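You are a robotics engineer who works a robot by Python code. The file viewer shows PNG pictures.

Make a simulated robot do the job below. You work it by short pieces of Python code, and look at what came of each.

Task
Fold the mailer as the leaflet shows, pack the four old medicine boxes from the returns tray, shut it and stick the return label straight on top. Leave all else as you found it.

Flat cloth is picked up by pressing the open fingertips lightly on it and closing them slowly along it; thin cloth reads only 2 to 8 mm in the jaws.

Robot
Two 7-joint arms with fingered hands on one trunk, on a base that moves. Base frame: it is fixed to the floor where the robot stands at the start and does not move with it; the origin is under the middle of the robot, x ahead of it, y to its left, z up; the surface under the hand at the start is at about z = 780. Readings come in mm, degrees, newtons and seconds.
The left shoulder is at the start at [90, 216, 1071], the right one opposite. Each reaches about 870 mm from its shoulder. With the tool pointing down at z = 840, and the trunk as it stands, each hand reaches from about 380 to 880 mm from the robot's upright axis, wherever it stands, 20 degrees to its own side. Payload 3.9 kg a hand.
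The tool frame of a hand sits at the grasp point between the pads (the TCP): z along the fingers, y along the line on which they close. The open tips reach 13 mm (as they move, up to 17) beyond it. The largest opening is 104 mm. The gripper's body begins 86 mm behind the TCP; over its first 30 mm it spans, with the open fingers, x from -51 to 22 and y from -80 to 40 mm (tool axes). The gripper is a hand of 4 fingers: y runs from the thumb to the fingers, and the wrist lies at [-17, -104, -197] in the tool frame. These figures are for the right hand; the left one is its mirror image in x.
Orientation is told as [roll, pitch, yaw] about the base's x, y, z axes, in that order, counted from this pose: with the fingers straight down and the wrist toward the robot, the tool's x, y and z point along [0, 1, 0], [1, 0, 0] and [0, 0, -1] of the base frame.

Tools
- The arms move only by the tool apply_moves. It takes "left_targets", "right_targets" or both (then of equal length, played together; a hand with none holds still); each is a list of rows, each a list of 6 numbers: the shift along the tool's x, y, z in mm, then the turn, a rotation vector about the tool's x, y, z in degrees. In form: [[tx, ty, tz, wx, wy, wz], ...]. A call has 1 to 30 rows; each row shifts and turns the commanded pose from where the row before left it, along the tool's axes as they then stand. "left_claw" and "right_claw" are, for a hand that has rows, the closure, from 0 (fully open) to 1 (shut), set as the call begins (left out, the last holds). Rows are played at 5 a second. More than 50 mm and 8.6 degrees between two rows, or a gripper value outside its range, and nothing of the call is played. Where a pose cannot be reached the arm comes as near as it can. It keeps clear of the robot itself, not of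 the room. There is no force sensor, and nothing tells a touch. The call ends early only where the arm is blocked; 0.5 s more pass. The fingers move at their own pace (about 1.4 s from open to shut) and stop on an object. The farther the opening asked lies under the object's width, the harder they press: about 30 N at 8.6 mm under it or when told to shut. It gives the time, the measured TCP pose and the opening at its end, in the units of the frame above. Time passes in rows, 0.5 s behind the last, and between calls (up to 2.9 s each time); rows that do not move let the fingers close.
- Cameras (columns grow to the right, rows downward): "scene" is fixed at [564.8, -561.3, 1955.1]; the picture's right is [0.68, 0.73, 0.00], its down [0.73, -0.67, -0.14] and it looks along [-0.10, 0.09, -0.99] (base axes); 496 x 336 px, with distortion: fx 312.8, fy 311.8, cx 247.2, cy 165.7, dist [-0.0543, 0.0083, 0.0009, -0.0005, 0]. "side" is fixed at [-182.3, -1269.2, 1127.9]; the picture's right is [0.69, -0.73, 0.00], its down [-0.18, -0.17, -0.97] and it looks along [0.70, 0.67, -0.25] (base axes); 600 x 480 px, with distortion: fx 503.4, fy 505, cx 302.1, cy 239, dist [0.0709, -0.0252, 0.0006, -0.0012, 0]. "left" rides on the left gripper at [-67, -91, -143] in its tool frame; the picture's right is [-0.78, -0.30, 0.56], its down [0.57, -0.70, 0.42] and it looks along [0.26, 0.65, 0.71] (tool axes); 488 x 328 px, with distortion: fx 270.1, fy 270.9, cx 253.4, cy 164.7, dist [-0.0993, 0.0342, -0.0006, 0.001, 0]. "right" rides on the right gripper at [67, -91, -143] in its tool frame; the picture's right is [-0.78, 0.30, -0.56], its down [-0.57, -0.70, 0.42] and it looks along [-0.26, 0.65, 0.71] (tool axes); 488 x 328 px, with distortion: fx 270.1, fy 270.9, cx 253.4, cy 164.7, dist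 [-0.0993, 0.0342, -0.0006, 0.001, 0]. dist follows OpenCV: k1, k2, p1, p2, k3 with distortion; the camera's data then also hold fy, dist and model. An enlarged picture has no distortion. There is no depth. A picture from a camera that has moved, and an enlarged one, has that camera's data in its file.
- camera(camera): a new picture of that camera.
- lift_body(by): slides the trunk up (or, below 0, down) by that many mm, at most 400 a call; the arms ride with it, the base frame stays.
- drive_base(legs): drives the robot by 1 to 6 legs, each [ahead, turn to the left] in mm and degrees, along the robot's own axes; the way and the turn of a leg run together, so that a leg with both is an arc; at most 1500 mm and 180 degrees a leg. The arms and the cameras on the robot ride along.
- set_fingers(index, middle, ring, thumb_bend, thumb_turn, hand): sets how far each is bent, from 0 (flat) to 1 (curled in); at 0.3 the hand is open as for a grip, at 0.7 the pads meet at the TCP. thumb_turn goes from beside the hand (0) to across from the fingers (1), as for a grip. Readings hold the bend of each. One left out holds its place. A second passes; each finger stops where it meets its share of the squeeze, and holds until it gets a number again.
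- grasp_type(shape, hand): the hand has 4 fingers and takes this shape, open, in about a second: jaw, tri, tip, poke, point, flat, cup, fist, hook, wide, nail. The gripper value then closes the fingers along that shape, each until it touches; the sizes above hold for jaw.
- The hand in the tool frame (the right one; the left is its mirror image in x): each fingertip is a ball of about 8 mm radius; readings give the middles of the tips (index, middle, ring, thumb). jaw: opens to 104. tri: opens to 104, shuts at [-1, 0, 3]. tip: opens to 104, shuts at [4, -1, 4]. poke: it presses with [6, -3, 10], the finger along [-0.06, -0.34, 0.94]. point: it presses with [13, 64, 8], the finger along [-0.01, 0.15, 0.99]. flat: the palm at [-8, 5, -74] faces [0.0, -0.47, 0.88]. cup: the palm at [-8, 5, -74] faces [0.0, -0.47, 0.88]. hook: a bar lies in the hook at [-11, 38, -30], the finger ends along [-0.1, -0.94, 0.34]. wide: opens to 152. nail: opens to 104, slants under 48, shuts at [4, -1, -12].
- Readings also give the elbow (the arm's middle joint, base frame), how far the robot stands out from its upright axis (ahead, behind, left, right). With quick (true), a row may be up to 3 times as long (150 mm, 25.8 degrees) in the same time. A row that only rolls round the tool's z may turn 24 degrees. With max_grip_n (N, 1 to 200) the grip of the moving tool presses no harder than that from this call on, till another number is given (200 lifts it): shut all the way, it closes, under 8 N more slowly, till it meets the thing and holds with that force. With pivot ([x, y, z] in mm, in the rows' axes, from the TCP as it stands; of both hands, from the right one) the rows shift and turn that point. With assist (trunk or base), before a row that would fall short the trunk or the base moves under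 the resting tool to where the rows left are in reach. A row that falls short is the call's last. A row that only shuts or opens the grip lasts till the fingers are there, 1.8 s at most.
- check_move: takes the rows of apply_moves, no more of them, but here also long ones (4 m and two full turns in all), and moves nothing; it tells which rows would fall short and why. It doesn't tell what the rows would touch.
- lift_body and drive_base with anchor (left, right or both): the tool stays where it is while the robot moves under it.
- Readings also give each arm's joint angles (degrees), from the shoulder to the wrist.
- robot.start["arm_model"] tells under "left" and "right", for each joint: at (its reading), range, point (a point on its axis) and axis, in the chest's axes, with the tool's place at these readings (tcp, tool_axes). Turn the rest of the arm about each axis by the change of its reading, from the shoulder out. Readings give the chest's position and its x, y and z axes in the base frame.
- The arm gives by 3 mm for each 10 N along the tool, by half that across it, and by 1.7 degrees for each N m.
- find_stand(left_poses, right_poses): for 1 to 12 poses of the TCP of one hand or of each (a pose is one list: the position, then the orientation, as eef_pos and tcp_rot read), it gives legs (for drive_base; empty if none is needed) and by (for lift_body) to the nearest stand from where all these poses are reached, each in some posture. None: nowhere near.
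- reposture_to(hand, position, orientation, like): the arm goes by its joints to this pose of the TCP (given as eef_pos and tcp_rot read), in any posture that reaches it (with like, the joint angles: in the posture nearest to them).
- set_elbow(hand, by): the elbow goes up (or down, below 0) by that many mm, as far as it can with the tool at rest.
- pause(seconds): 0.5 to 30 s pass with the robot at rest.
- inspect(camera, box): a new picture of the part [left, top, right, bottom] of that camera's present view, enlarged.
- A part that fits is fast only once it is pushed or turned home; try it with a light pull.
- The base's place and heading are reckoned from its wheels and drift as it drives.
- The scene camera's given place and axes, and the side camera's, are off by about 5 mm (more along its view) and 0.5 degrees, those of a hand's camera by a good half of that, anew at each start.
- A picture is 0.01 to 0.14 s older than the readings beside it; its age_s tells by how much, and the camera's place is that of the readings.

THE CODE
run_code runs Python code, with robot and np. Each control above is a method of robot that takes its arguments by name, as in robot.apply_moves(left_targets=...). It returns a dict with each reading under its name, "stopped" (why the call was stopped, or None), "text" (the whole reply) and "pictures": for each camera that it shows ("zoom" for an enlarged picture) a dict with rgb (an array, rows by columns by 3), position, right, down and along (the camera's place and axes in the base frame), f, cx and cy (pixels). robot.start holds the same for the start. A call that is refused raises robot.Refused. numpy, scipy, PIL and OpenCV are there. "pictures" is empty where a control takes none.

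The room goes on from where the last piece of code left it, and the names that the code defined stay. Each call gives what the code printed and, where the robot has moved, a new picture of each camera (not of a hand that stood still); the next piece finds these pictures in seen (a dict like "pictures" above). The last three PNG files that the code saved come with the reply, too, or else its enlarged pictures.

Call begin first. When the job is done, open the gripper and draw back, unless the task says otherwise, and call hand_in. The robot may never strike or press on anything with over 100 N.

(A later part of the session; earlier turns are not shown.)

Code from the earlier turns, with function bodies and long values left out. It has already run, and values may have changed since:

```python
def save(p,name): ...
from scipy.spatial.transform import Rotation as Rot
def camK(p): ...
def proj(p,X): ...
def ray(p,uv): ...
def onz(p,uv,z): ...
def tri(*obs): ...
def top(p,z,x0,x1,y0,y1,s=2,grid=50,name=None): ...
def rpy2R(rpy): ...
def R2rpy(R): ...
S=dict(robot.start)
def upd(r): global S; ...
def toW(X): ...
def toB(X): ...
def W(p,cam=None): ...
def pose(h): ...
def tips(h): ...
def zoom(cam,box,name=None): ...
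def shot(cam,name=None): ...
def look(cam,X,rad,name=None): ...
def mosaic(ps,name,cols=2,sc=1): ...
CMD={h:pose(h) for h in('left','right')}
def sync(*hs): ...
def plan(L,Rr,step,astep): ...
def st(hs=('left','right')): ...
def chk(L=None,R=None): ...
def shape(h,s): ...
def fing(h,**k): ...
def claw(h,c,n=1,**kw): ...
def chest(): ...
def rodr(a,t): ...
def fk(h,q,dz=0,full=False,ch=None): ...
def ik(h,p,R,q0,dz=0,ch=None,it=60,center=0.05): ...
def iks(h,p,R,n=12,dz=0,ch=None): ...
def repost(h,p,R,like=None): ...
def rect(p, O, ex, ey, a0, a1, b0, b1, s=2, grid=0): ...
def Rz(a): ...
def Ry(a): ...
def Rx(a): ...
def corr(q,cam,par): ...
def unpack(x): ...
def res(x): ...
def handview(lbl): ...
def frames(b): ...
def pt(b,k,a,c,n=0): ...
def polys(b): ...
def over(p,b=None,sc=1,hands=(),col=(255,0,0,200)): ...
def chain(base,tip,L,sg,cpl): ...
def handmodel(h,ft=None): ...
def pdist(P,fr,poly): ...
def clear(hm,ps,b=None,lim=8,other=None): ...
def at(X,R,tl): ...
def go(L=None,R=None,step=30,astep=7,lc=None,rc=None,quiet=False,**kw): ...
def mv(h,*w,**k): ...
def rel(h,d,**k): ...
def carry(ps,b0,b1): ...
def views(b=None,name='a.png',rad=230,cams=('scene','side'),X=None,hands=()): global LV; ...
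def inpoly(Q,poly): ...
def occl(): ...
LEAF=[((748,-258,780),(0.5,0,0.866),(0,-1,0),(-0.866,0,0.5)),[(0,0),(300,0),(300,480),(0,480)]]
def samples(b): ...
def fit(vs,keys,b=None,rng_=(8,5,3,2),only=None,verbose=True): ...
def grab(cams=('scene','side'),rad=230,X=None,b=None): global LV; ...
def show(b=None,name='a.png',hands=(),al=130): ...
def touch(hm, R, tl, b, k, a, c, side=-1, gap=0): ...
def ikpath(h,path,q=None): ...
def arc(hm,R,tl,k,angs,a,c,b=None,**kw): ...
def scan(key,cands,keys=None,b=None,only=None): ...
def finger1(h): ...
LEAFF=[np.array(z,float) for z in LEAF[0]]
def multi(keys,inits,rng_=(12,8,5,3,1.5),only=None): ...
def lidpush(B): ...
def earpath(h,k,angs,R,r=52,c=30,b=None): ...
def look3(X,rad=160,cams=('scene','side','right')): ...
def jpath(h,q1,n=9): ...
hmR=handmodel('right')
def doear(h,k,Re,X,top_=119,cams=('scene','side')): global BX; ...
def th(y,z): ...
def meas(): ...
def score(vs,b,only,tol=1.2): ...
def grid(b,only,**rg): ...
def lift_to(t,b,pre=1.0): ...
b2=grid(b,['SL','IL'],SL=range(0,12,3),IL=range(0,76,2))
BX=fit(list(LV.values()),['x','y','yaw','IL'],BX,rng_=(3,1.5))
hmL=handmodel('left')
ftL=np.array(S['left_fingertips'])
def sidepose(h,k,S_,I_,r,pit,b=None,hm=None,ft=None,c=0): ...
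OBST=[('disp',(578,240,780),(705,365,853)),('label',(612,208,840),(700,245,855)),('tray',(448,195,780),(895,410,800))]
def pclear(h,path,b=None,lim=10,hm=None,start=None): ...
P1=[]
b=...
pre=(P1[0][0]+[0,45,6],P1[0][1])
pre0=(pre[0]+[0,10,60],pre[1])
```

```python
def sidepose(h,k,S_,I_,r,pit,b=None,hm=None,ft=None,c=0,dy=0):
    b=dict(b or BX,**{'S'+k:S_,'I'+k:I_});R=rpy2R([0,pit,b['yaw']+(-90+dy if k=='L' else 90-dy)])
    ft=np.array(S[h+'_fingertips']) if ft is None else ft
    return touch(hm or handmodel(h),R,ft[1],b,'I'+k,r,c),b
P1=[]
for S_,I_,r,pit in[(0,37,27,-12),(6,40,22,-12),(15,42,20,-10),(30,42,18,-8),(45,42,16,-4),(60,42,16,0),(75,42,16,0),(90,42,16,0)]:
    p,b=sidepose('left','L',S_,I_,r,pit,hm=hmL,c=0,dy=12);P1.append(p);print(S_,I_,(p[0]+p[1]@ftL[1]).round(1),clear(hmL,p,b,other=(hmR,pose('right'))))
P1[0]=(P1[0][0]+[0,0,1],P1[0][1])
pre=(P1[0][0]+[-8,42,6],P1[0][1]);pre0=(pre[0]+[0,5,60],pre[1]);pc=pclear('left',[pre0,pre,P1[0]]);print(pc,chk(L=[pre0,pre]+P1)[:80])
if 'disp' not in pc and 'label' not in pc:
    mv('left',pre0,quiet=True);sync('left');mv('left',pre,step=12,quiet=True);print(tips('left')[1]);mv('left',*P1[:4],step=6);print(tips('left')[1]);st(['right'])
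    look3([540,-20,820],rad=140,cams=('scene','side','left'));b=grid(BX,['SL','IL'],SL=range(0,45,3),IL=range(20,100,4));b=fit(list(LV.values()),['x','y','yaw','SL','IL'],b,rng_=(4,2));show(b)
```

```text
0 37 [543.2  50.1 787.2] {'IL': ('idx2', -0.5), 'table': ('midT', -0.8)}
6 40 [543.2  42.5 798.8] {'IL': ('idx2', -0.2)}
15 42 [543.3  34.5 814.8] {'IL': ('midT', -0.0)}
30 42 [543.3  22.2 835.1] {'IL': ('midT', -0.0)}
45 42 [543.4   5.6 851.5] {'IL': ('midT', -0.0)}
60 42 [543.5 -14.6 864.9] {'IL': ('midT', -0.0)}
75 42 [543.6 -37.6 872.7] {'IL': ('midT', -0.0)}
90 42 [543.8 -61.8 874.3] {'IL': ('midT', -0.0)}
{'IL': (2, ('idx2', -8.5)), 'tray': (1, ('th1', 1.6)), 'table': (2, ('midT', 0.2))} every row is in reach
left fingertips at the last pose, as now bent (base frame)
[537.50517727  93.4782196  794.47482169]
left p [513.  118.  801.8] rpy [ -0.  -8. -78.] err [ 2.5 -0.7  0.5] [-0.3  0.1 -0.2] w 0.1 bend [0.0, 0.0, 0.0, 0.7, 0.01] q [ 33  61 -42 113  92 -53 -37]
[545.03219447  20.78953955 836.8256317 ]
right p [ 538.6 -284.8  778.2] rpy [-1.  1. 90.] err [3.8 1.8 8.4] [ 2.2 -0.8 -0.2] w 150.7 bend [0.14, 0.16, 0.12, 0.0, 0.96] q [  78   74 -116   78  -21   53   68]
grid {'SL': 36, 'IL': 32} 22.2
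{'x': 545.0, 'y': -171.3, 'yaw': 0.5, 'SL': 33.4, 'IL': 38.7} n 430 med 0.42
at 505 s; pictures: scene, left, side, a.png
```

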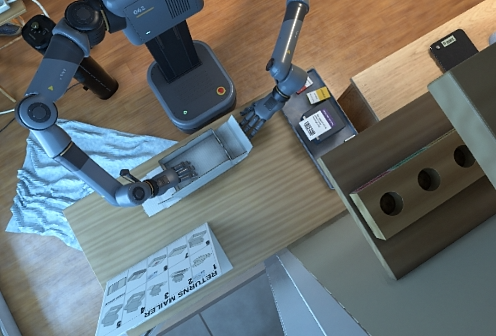

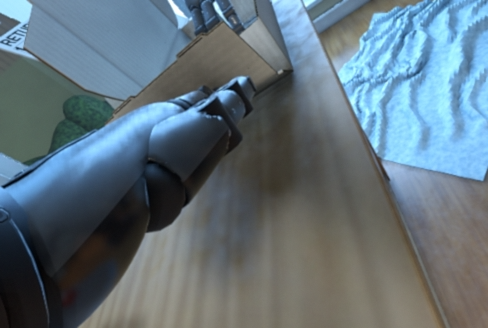

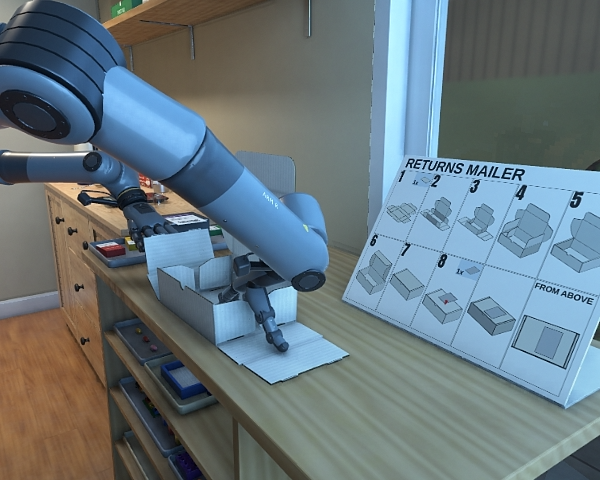

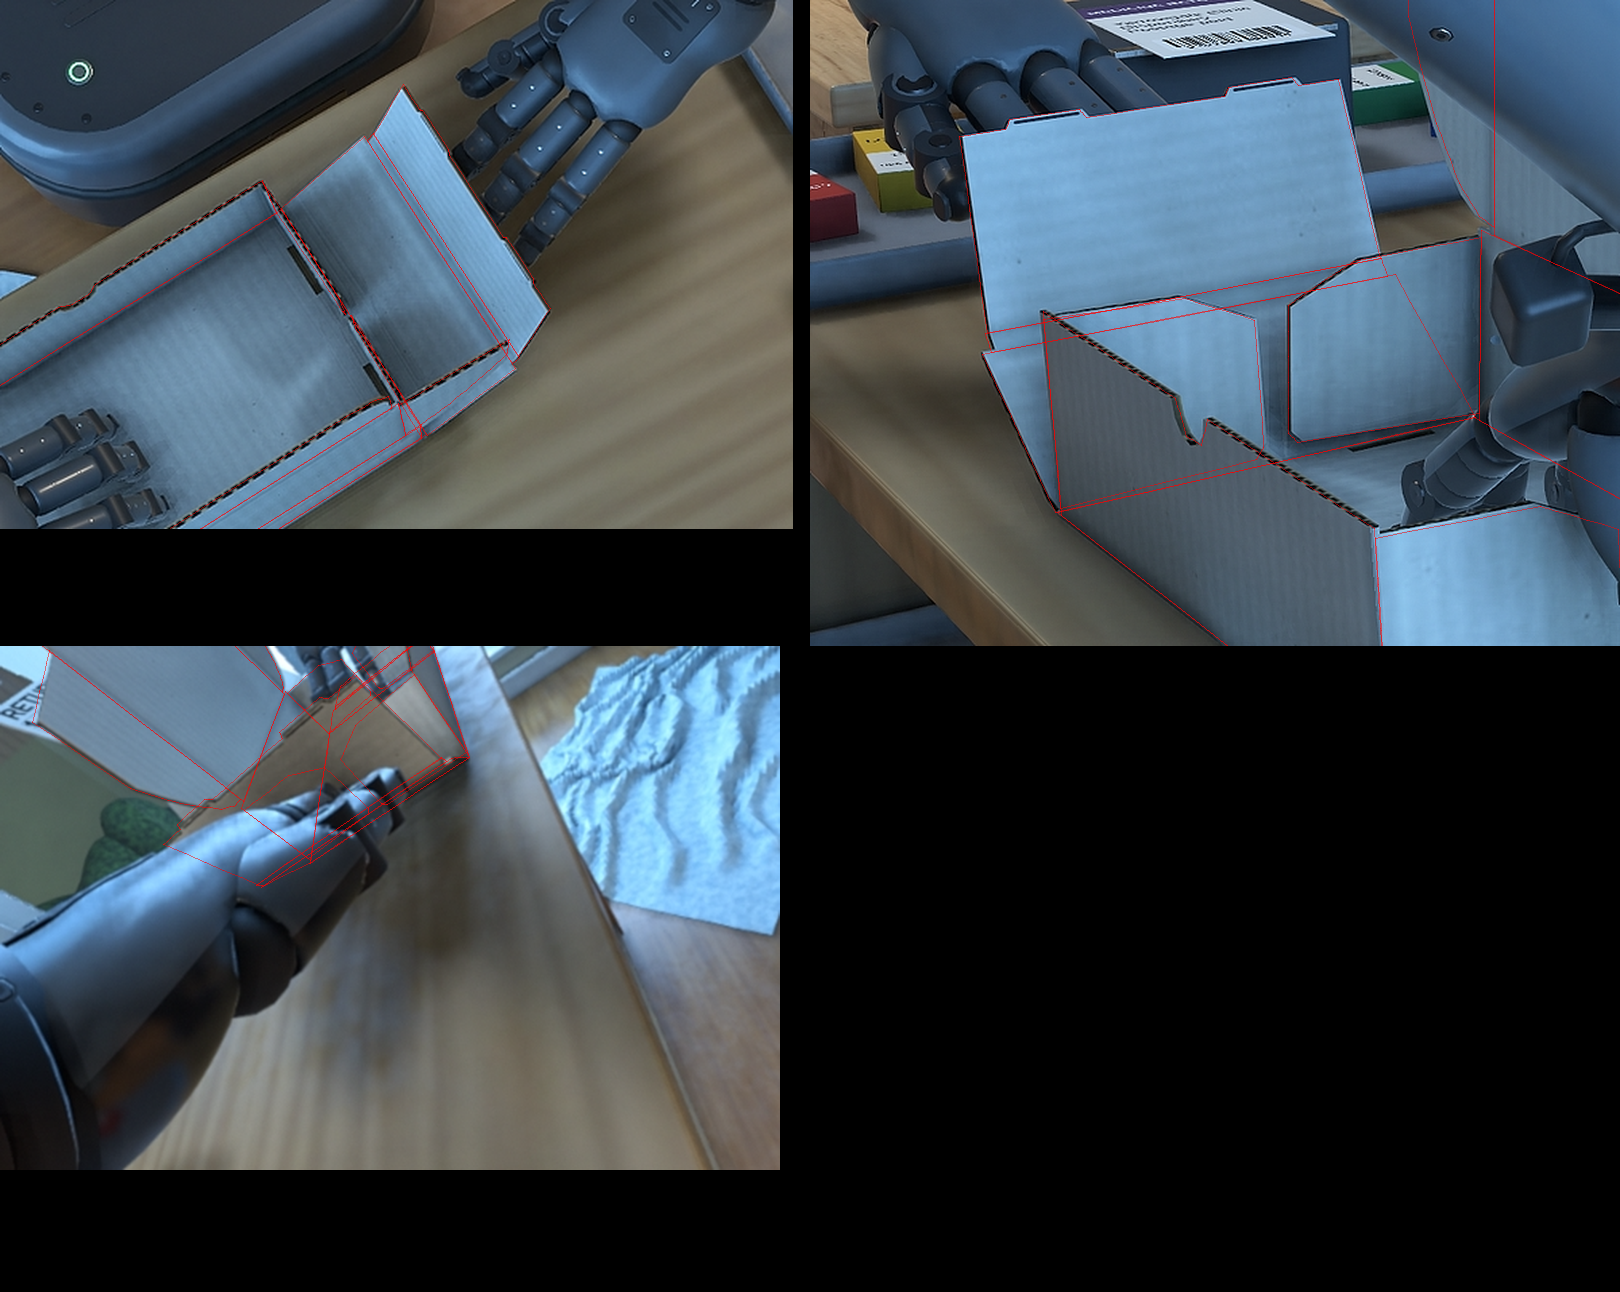

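```python
BX=b
P2=[sidepose('left','L',S_,40,r,pit,hm=hmL,dy=dy)[0] for S_,r,pit,dy in[(45,16,-4,10),(60,16,0,8),(75,16,0,5),(88,16,0,3)]]
mv('left',*P2,step=6);print(tips('left')[1]);st(['right'])
look3([540,-70,840],rad=130,cams=('scene','side','left','right'));b=grid(BX,['SL','IL'],SL=range(72,96,2),IL=range(24,80,4));b=fit(list(LV.values()),['x','y','yaw','SL','IL','F','B'],b,rng_=(4,2));show(b)
```

```text
left p [527.5  47.2 857. ] rpy [ -0.  -0. -86.] err [0.7 0.1 2.7] [-0.2  0.1  0.1] w 0.1 bend [0.0, 0.0, 0.0, 0.7, 0.01] q [ 51  51 -49 108  90 -66 -30]
[545.46722312 -58.19577279 878.05152558]
right p [ 538.6 -284.8  778.2] rpy [-1.  1. 90.] err [3.8 1.8 8.4] [ 2.2 -0.8 -0.2] w 150.7 bend [0.14, 0.16, 0.12, 0.0, 0.96] q [  79   74 -116   78  -21   53   69]
grid {'SL': 90, 'IL': 36} 18.2
{'x': 544.9, 'y': -170.7, 'yaw': 0.4, 'SL': 90.8, 'IL': 35.1, 'F': 89.1, 'B': 87.0} n 530 med 0.49
at 509 s; pictures: scene, left, side, a.png
```

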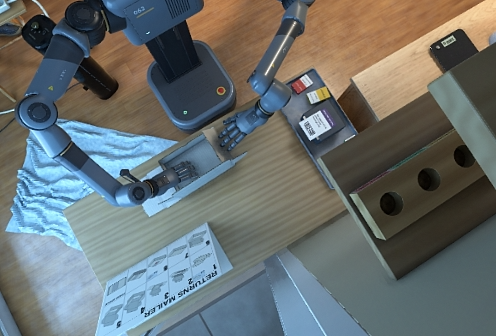

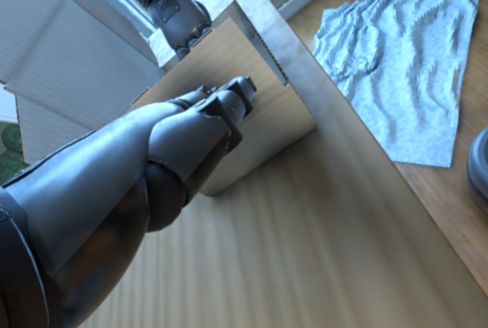

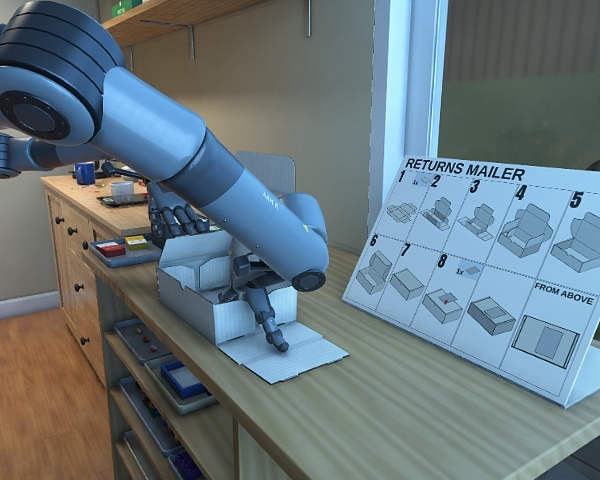

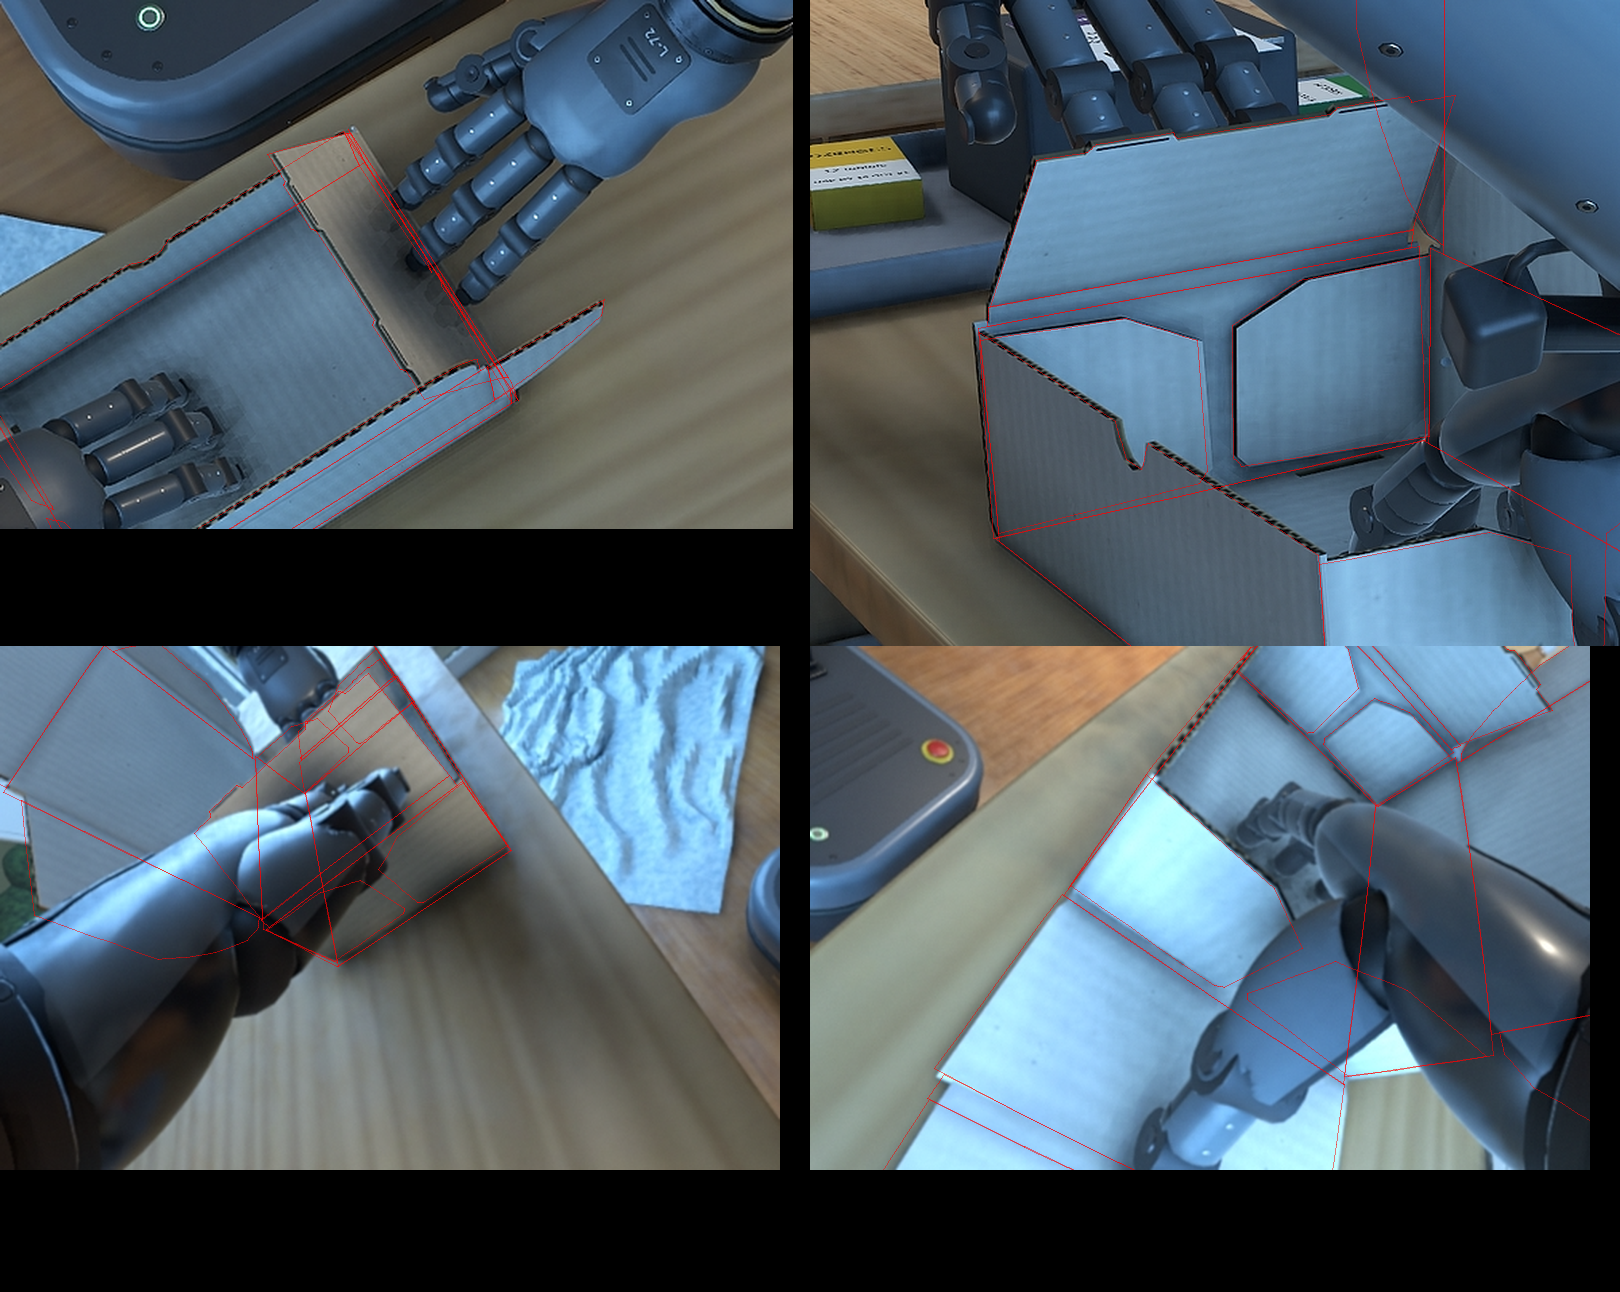

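```python
BX=b;BX['SL']=90
fing('left',thumb_bend=0.68,thumb_turn=1.0);upd(robot.pause(seconds=1));print(S['left_fingertips'])
hmL=handmodel('left');ftL=np.array(S['left_fingertips'])
P3=[]
for I_,r in[(42,22),(55,30),(70,36),(85,40),(100,44)]:
    p,b=sidepose('left','L',90,I_,r,0,hm=hmL,c=8);P3.append(p);print(I_,(p[0]+p[1]@ftL[1]).round(1),clear(hmL,p,b,other=(hmR,pose('right'))))
mv('left',*P3,step=6);print(tips('left')[1]);st(['right'])
look3([540,-80,840],rad=130,cams=('scene','side','left','right'));b=grid(BX,['SL','IL'],SL=range(76,96,2),IL=range(72,120,4));b=fit(list(LV.values()),['x','y','yaw','SL','IL','F','B'],b,rng_=(4,2));show(b)
```

```text
[[-15.7, 95.4, -23.8], [11.2, 107.4, -20.0], [38.2, 97.3, -23.9], [-30.5, -11.7, -0.1]]
42 [552.2 -64.8 878.7] {'IL': ('midT', -0.0)}
55 [552.2 -77.  880.7] {'IL': ('midT', -0.0)}
70 [552.3 -89.2 876.5] {'IL': ('midT', -0.0)}
85 [552.4 -98.4 867.6] {'IL': ('midT', -0.0)}
100 [ 552.4 -104.9  855.7] {'IL': ('midT', -0.0)}
left p [541.1   2.4 839.4] rpy [ -0.  -1. -89.] err [0.6 0.  3.7] [-0.6  0.3  0.2] w 91.4 bend [0.0, 0.0, 0.0, 0.39, 1.0] q [ 54  42 -52 100  88 -66 -32]
[ 553.8164254  -104.40911215  862.96082288]
right p [ 538.6 -284.7  777.9] rpy [-1.  1. 90.] err [3.8 1.9 8.1] [ 2.1 -0.8 -0.1] w 150.7 bend [0.14, 0.16, 0.12, 0.0, 0.96] q [  79   74 -116   78  -22   53   69]
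grid {'SL': 92, 'IL': 88} 18.0
{'x': 544.9, 'y': -170.0, 'yaw': 0.3, 'SL': 92.4, 'IL': 88.8, 'F': 89.2, 'B': 87.0} n 545 med 0.41
at 515 s; pictures: scene, left, side, a.png
```

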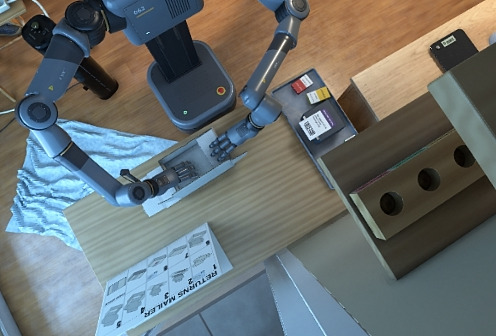

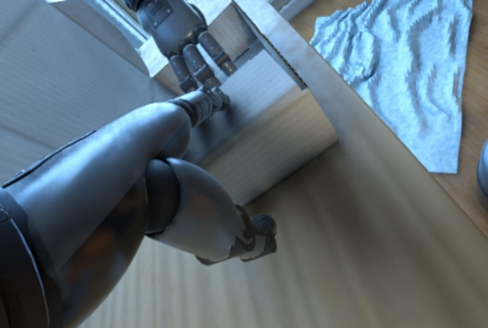

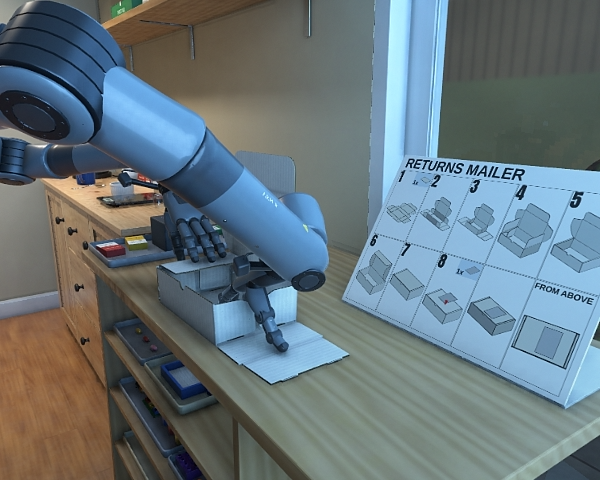

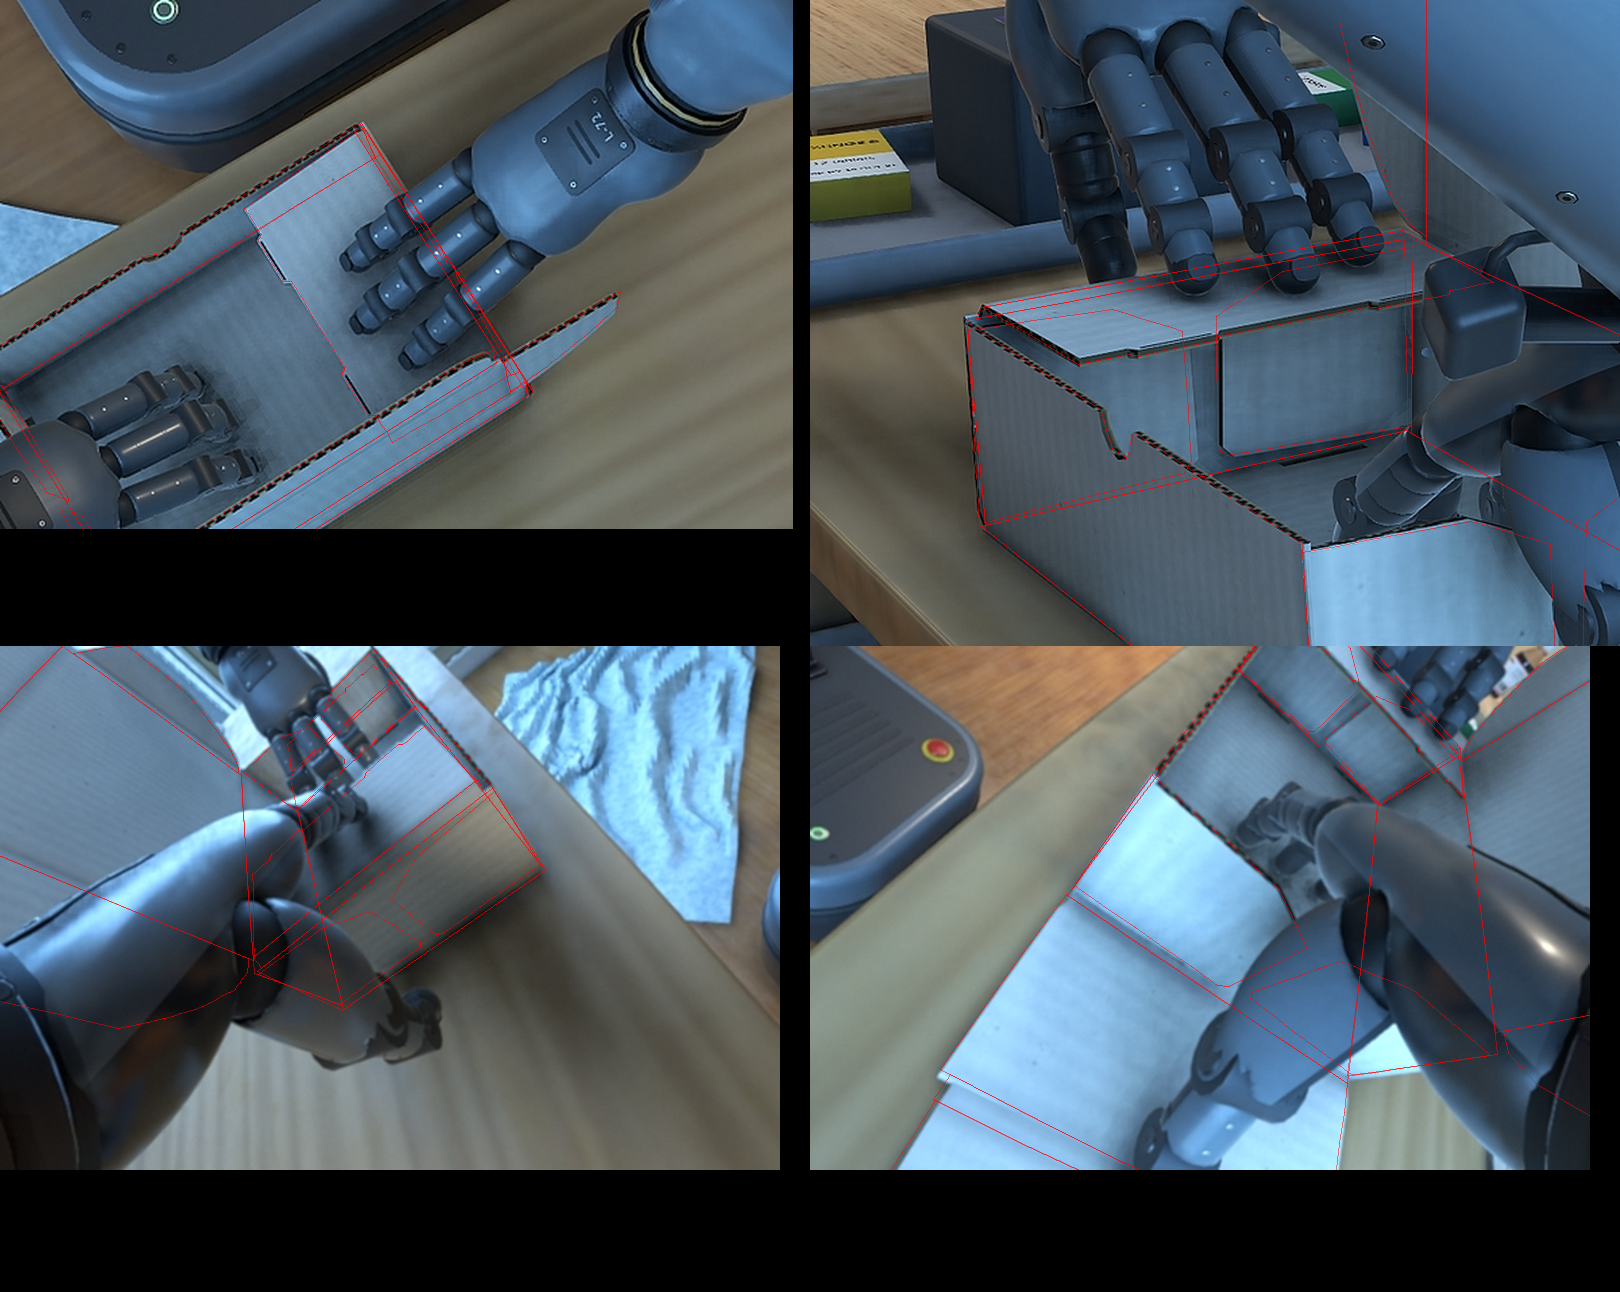

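```python
BX=b;BX['SL']=90
fing('left',thumb_bend=0.68,thumb_turn=1.0);print(S['left_fingertips'])
hmL=handmodel('left');ftL=np.array(S['left_fingertips']);Rs=CMD['left'][1]
fin=at(pt(BX,'SL',21,0,-9.5),Rs,[-4,ftL[3][1],ftL[3][2]]);print(fin[0],CMD['left'][0])
for I_ in(95,100,105,110): print(I_,clear(hmL,fin,dict(BX,IL=I_),other=(hmR,pose('right'))))
p1=(CMD['left'][0]+[0,-8,-10],Rs)
mv('left',p1,(fin[0]+[0,22,8],Rs),step=5);print(tips('left').round())
look3([540,-80,840],rad=130,cams=('scene','side','left','right'));b=grid(BX,['SL','IL'],SL=range(70,96,2),IL=range(84,130,3));b=fit(list(LV.values()),['x','y','yaw','SL','IL','F','B'],b,rng_=(4,2));show(b)
```

```text
[[-15.7, 95.4, -23.8], [11.5, 107.2, -22.5], [38.2, 97.3, -23.9], [-0.4, -8.5, 1.2]]
[548.1976138 -52.9790516 803.7      ] [540.49117428   2.37415142 835.7146671 ]
95 {'FL': ('thT', 4.1), 'BL': ('thT', 0.8), 'SL': ('thT', -1.0), 'IL': ('rng2', -2.1), 'hand': ('midT', 'mid2', 26.5)}
100 {'FL': ('thT', 4.1), 'BL': ('thT', 0.8), 'SL': ('thT', -1.0), 'IL': ('rng2', 2.3), 'hand': ('midT', 'mid2', 26.5)}
105 {'FL': ('thT', 4.1), 'BL': ('thT', 0.8), 'SL': ('thT', -1.0), 'IL': ('rng2', 6.9), 'hand': ('midT', 'mid2', 26.5)}
110 {'FL': ('thT', 4.1), 'BL': ('thT', 0.8), 'SL': ('thT', -1.0), 'hand': ('midT', 'mid2', 26.5)}
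left p [549.5 -32.1 814.3] rpy [ -0.  -0. -89.] err [ 1.3 -1.1  2.6] [-0.4  0.3  0.2] w 92.6 bend [0.0, 0.0, 0.0, 0.39, 1.0] q [ 55  36 -55  94  85 -64 -32]
[[ 534. -128.  839.]
 [ 562. -139.  835.]
 [ 589. -129.  839.]
 [ 549.  -24.  813.]]
grid {'SL': 94, 'IL': 105} 17.3
{'x': 544.8, 'y': -169.8, 'yaw': 0.4, 'SL': 92.6, 'IL': 107.1, 'F': 89.1, 'B': 87.0} n 488 med 0.47
at 518 s; pictures: scene, left, side, a.png
```

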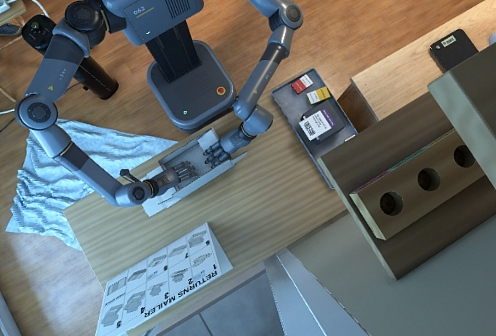

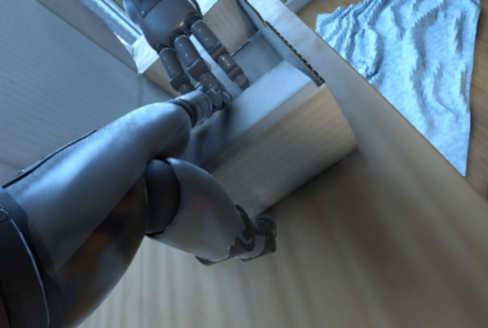

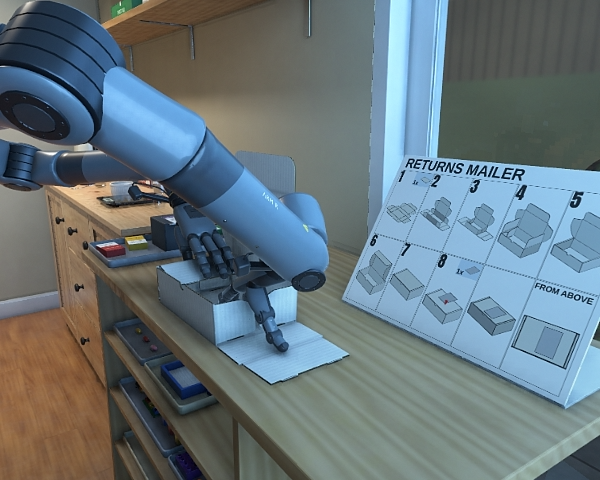

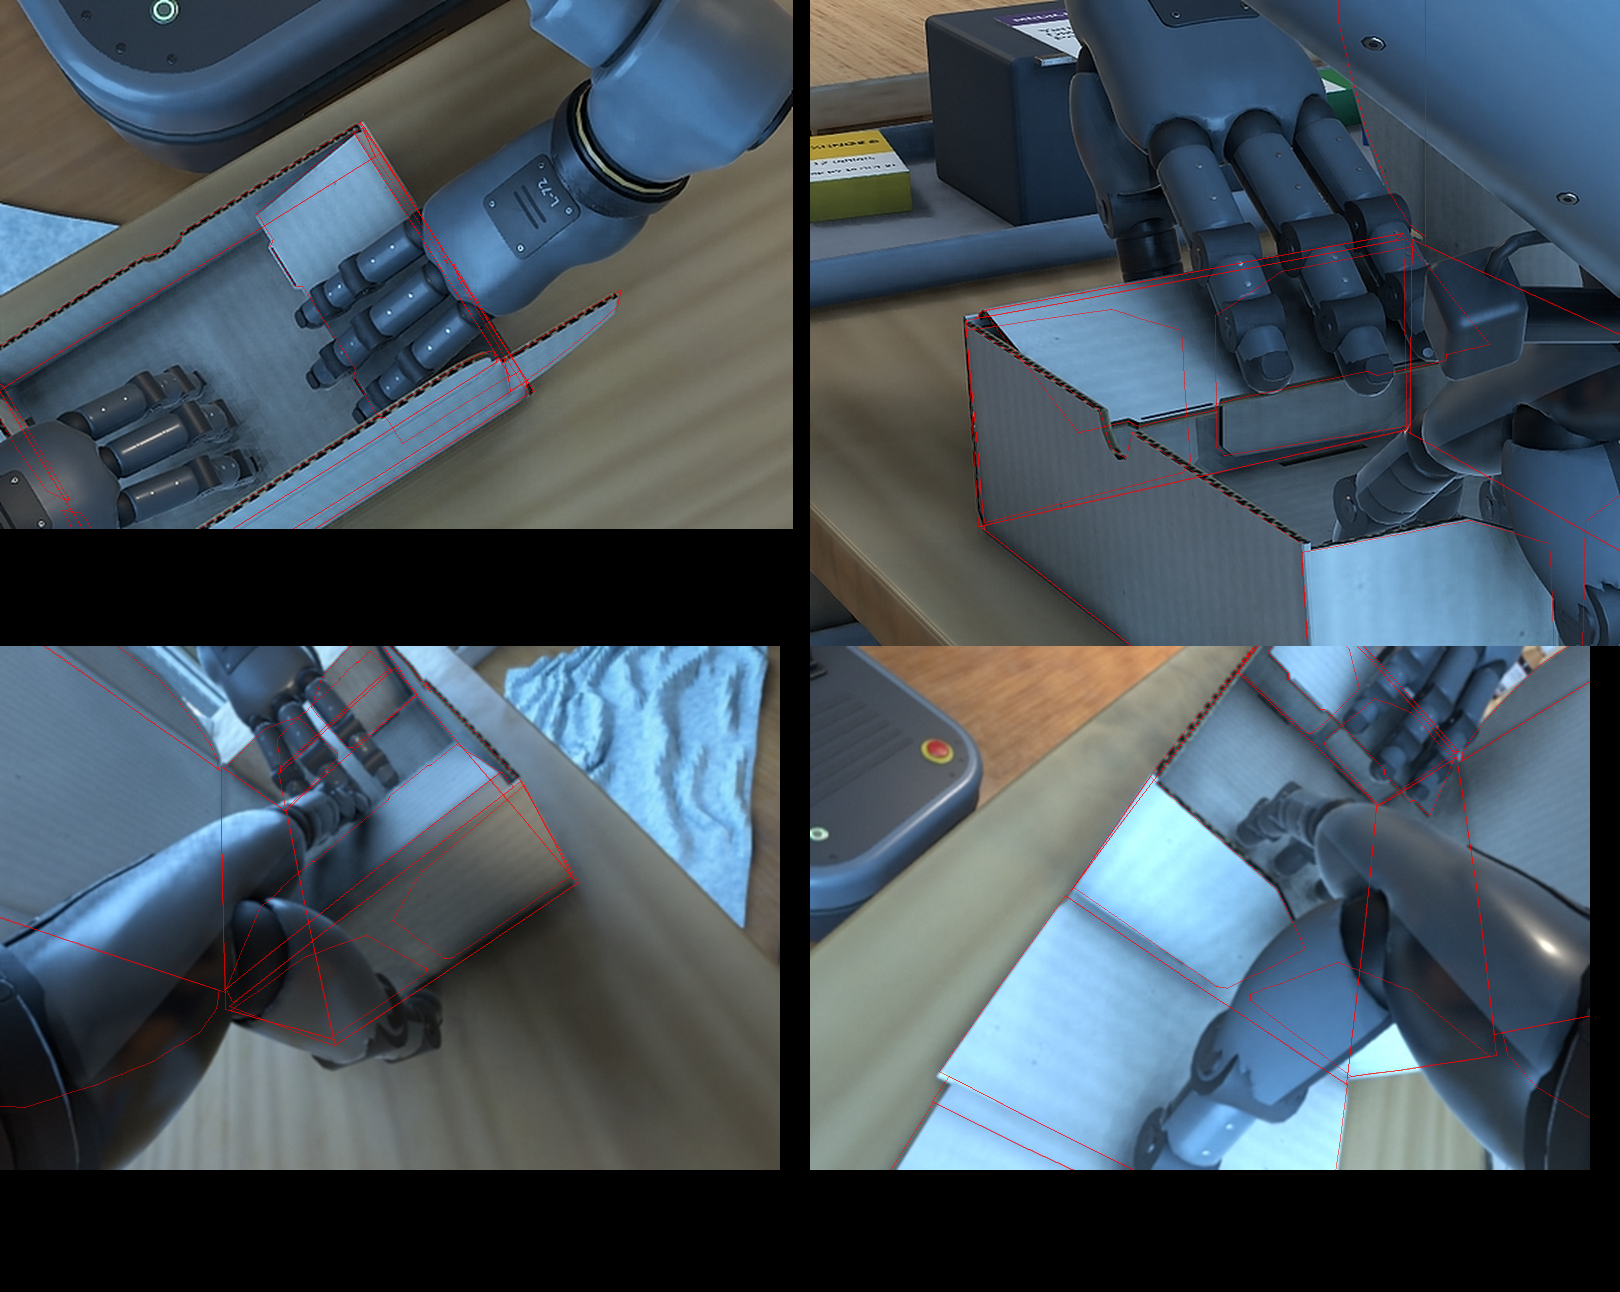

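```python
def curl(h,t): fing(h,index=t,middle=t,ring=t);print(t,[x[1] for x in S[h+'_fingertips']],S[h+'_bend'])
curl('left',0.1);mv('left',(fin[0]+[0,16,10],Rs),step=4,quiet=True);curl('left',0.2);mv('left',(fin[0]+[0,8,12],Rs),step=4,quiet=True);curl('left',0.3)
mv('left',(fin[0]+[0,1,10],Rs),step=4);curl('left',0.4);print(tips('left').round())
look3([540,-80,830],rad=130,cams=('scene','side','left','right'));b=grid(BX,['SL','IL'],SL=range(76,96,2),IL=range(120,170,3));b=fit(list(LV.values()),['x','y','yaw','SL','IL','F','B'],b,rng_=(4,2));show(b)
```

```text
0.1 [89.0, 91.7, 86.8, -8.5] [0.05, 0.1, 0.1, 0.42, 1.0]
0.2 [69.1, 72.0, 70.8, -9.8] [0.24, 0.23, 0.21, 0.68, 1.0]
0.3 [55.2, 55.5, 57.2, -11.6] [0.33, 0.33, 0.32, 0.69, 1.0]
left p [550.5 -52.7 817.3] rpy [ -0.  -0. -90.] err [ 2.3 -0.7  3.6] [-0.3  0.2  0.1] w 56.3 bend [0.3, 0.31, 0.31, 0.69, 1.0] q [ 57  32 -56  92  83 -64 -31]
0.4 [61.1, 42.9, 46.5, -10.7] [0.28, 0.43, 0.4, 0.63, 1.0]
[[ 539. -115.  816.]
 [ 561.  -96.  815.]
 [ 584. -100.  818.]
 [ 551.  -43.  818.]]
grid {'SL': 86, 'IL': 141} 18.8
{'x': 545.0, 'y': -168.9, 'yaw': 0.8, 'SL': 86.9, 'IL': 141.5, 'F': 89.4, 'B': 87.0} n 456 med 0.42
at 527 s; pictures: scene, right, left, side, a.png
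```

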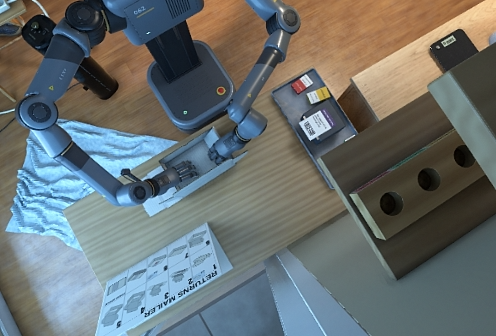

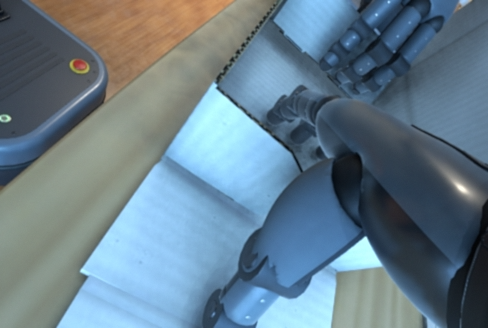

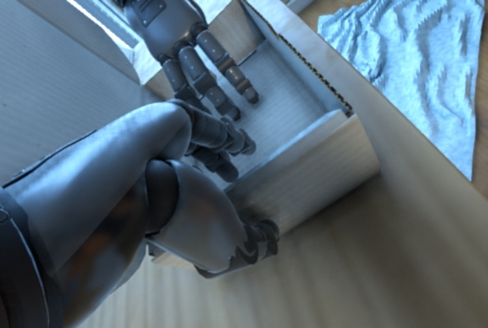

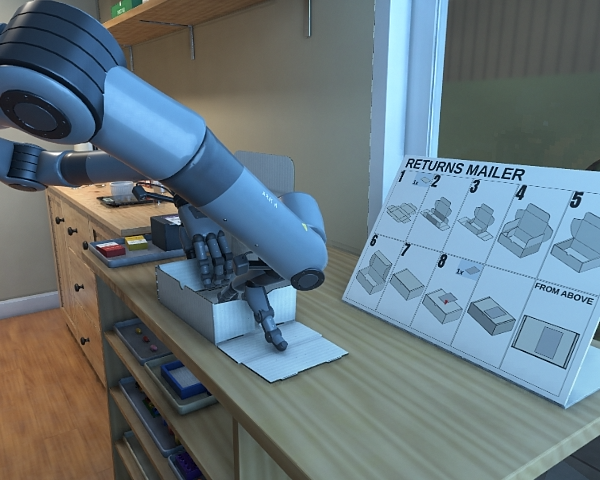

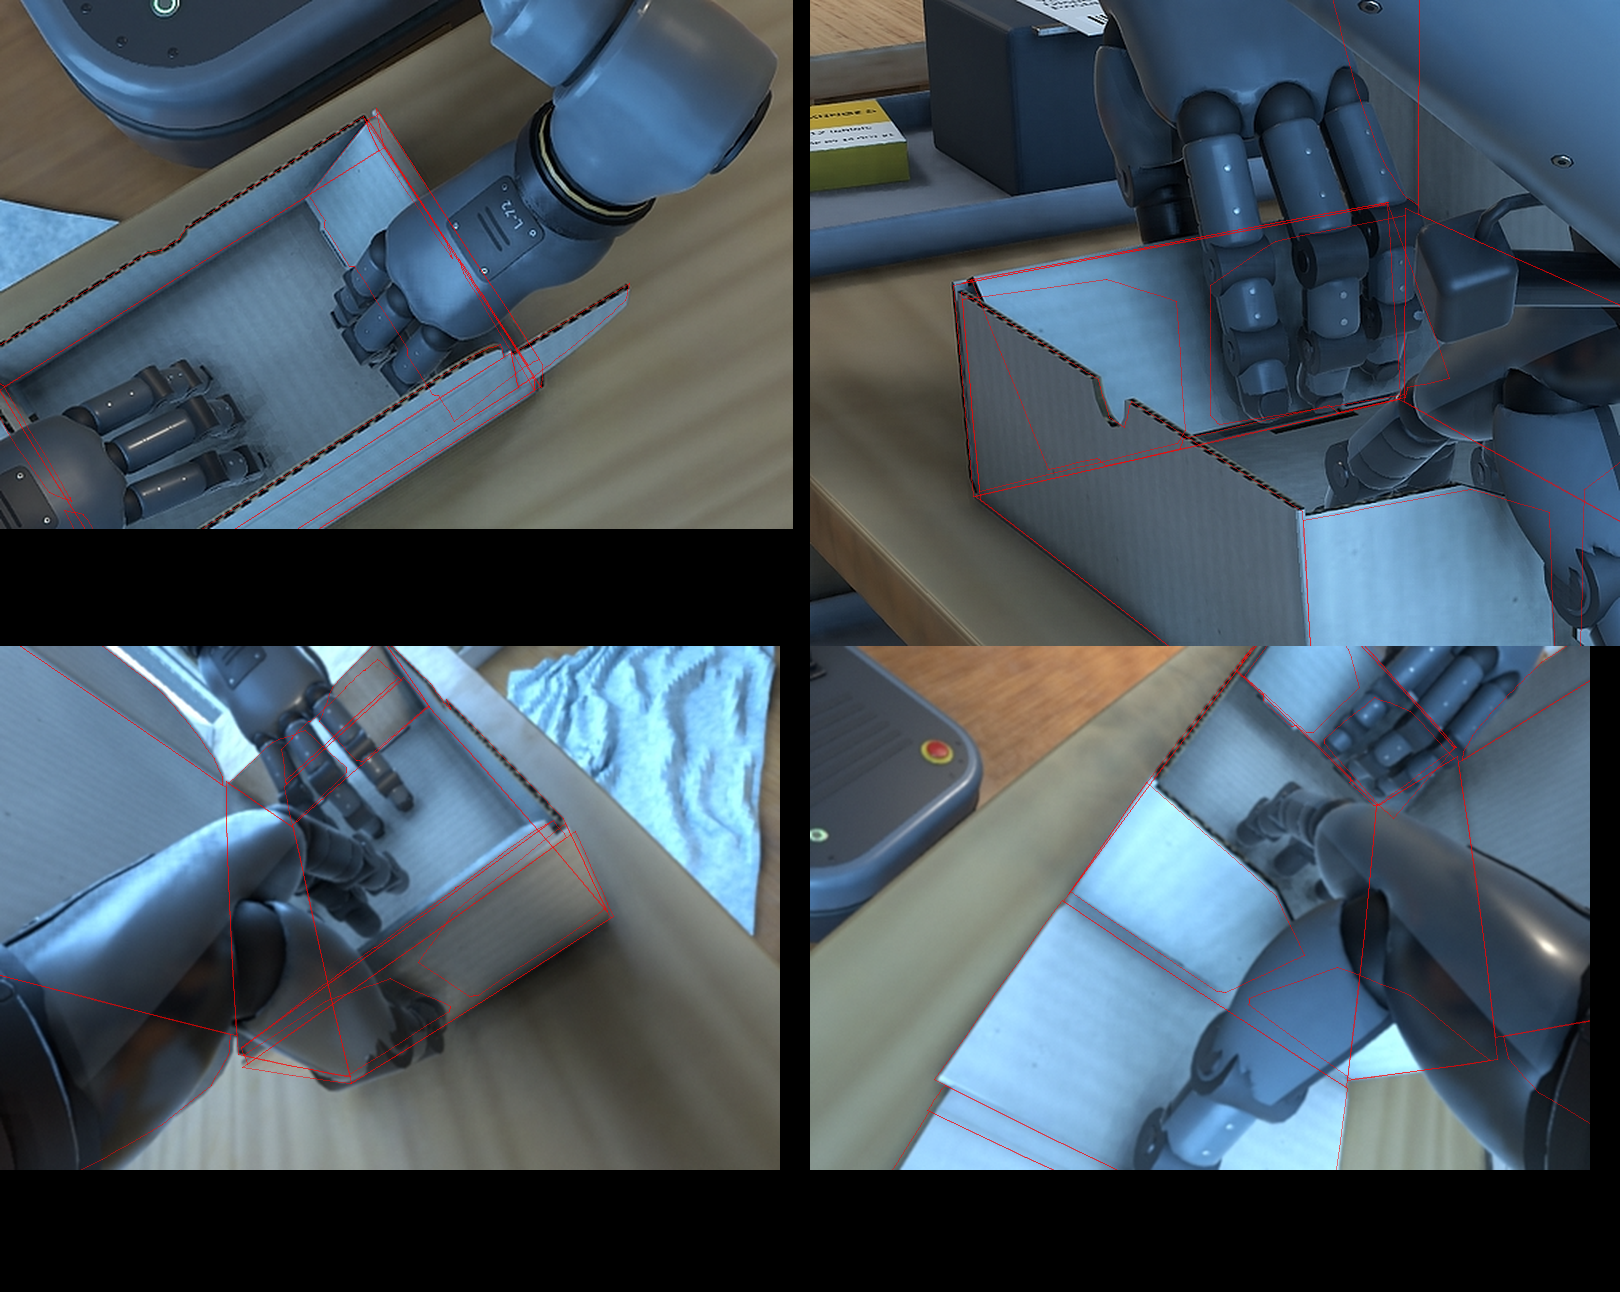

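```python
BX.update(x=b['x'],y=b['y'],yaw=b['yaw'])
mv('left',(fin[0]+[0,-1,4],Rs),step=4,quiet=True);curl('left',0.48);curl('left',0.55);mv('left',(fin[0]+[0,-1,-2],Rs),step=4);curl('left',0.6);print(tips('left').round())
look3([540,-70,820],rad=100,cams=('scene','side','left','right'));b=grid(BX,['SL','IL'],SL=range(80,96,2),IL=range(150,184,2));b=fit(list(LV.values()),['x','y','yaw','SL','IL'],b,rng_=(3,2));show(b,al=70)
```

```text
0.48 [40.9, 35.2, 36.0, -11.4] [0.43, 0.5, 0.48, 0.62, 1.0]
0.55 [24.5, 26.1, 27.0, -11.5] [0.58, 0.55, 0.55, 0.62, 1.0]
left p [550.5 -55.9 805.3] rpy [ -0.  -0. -90.] err [ 2.3 -1.9  3.6] [-0.3  0.2  0.1] w 20.5 bend [0.6, 0.55, 0.55, 0.62, 1.0] q [ 57  32 -57  91  83 -62 -31]
0.6 [18.6, 21.2, 20.6, -13.2] [0.6, 0.6, 0.6, 0.61, 1.0]
[[543. -76. 801.]
 [562. -78. 801.]
 [581. -77. 806.]
 [553. -44. 805.]]
grid {'SL': 88, 'IL': 170} 16.3
{'x': 545.1, 'y': -169.3, 'yaw': 0.8, 'SL': 87.3, 'IL': 170.1} n 390 med 0.49
at 531 s; pictures: scene, left, side, a.png
```

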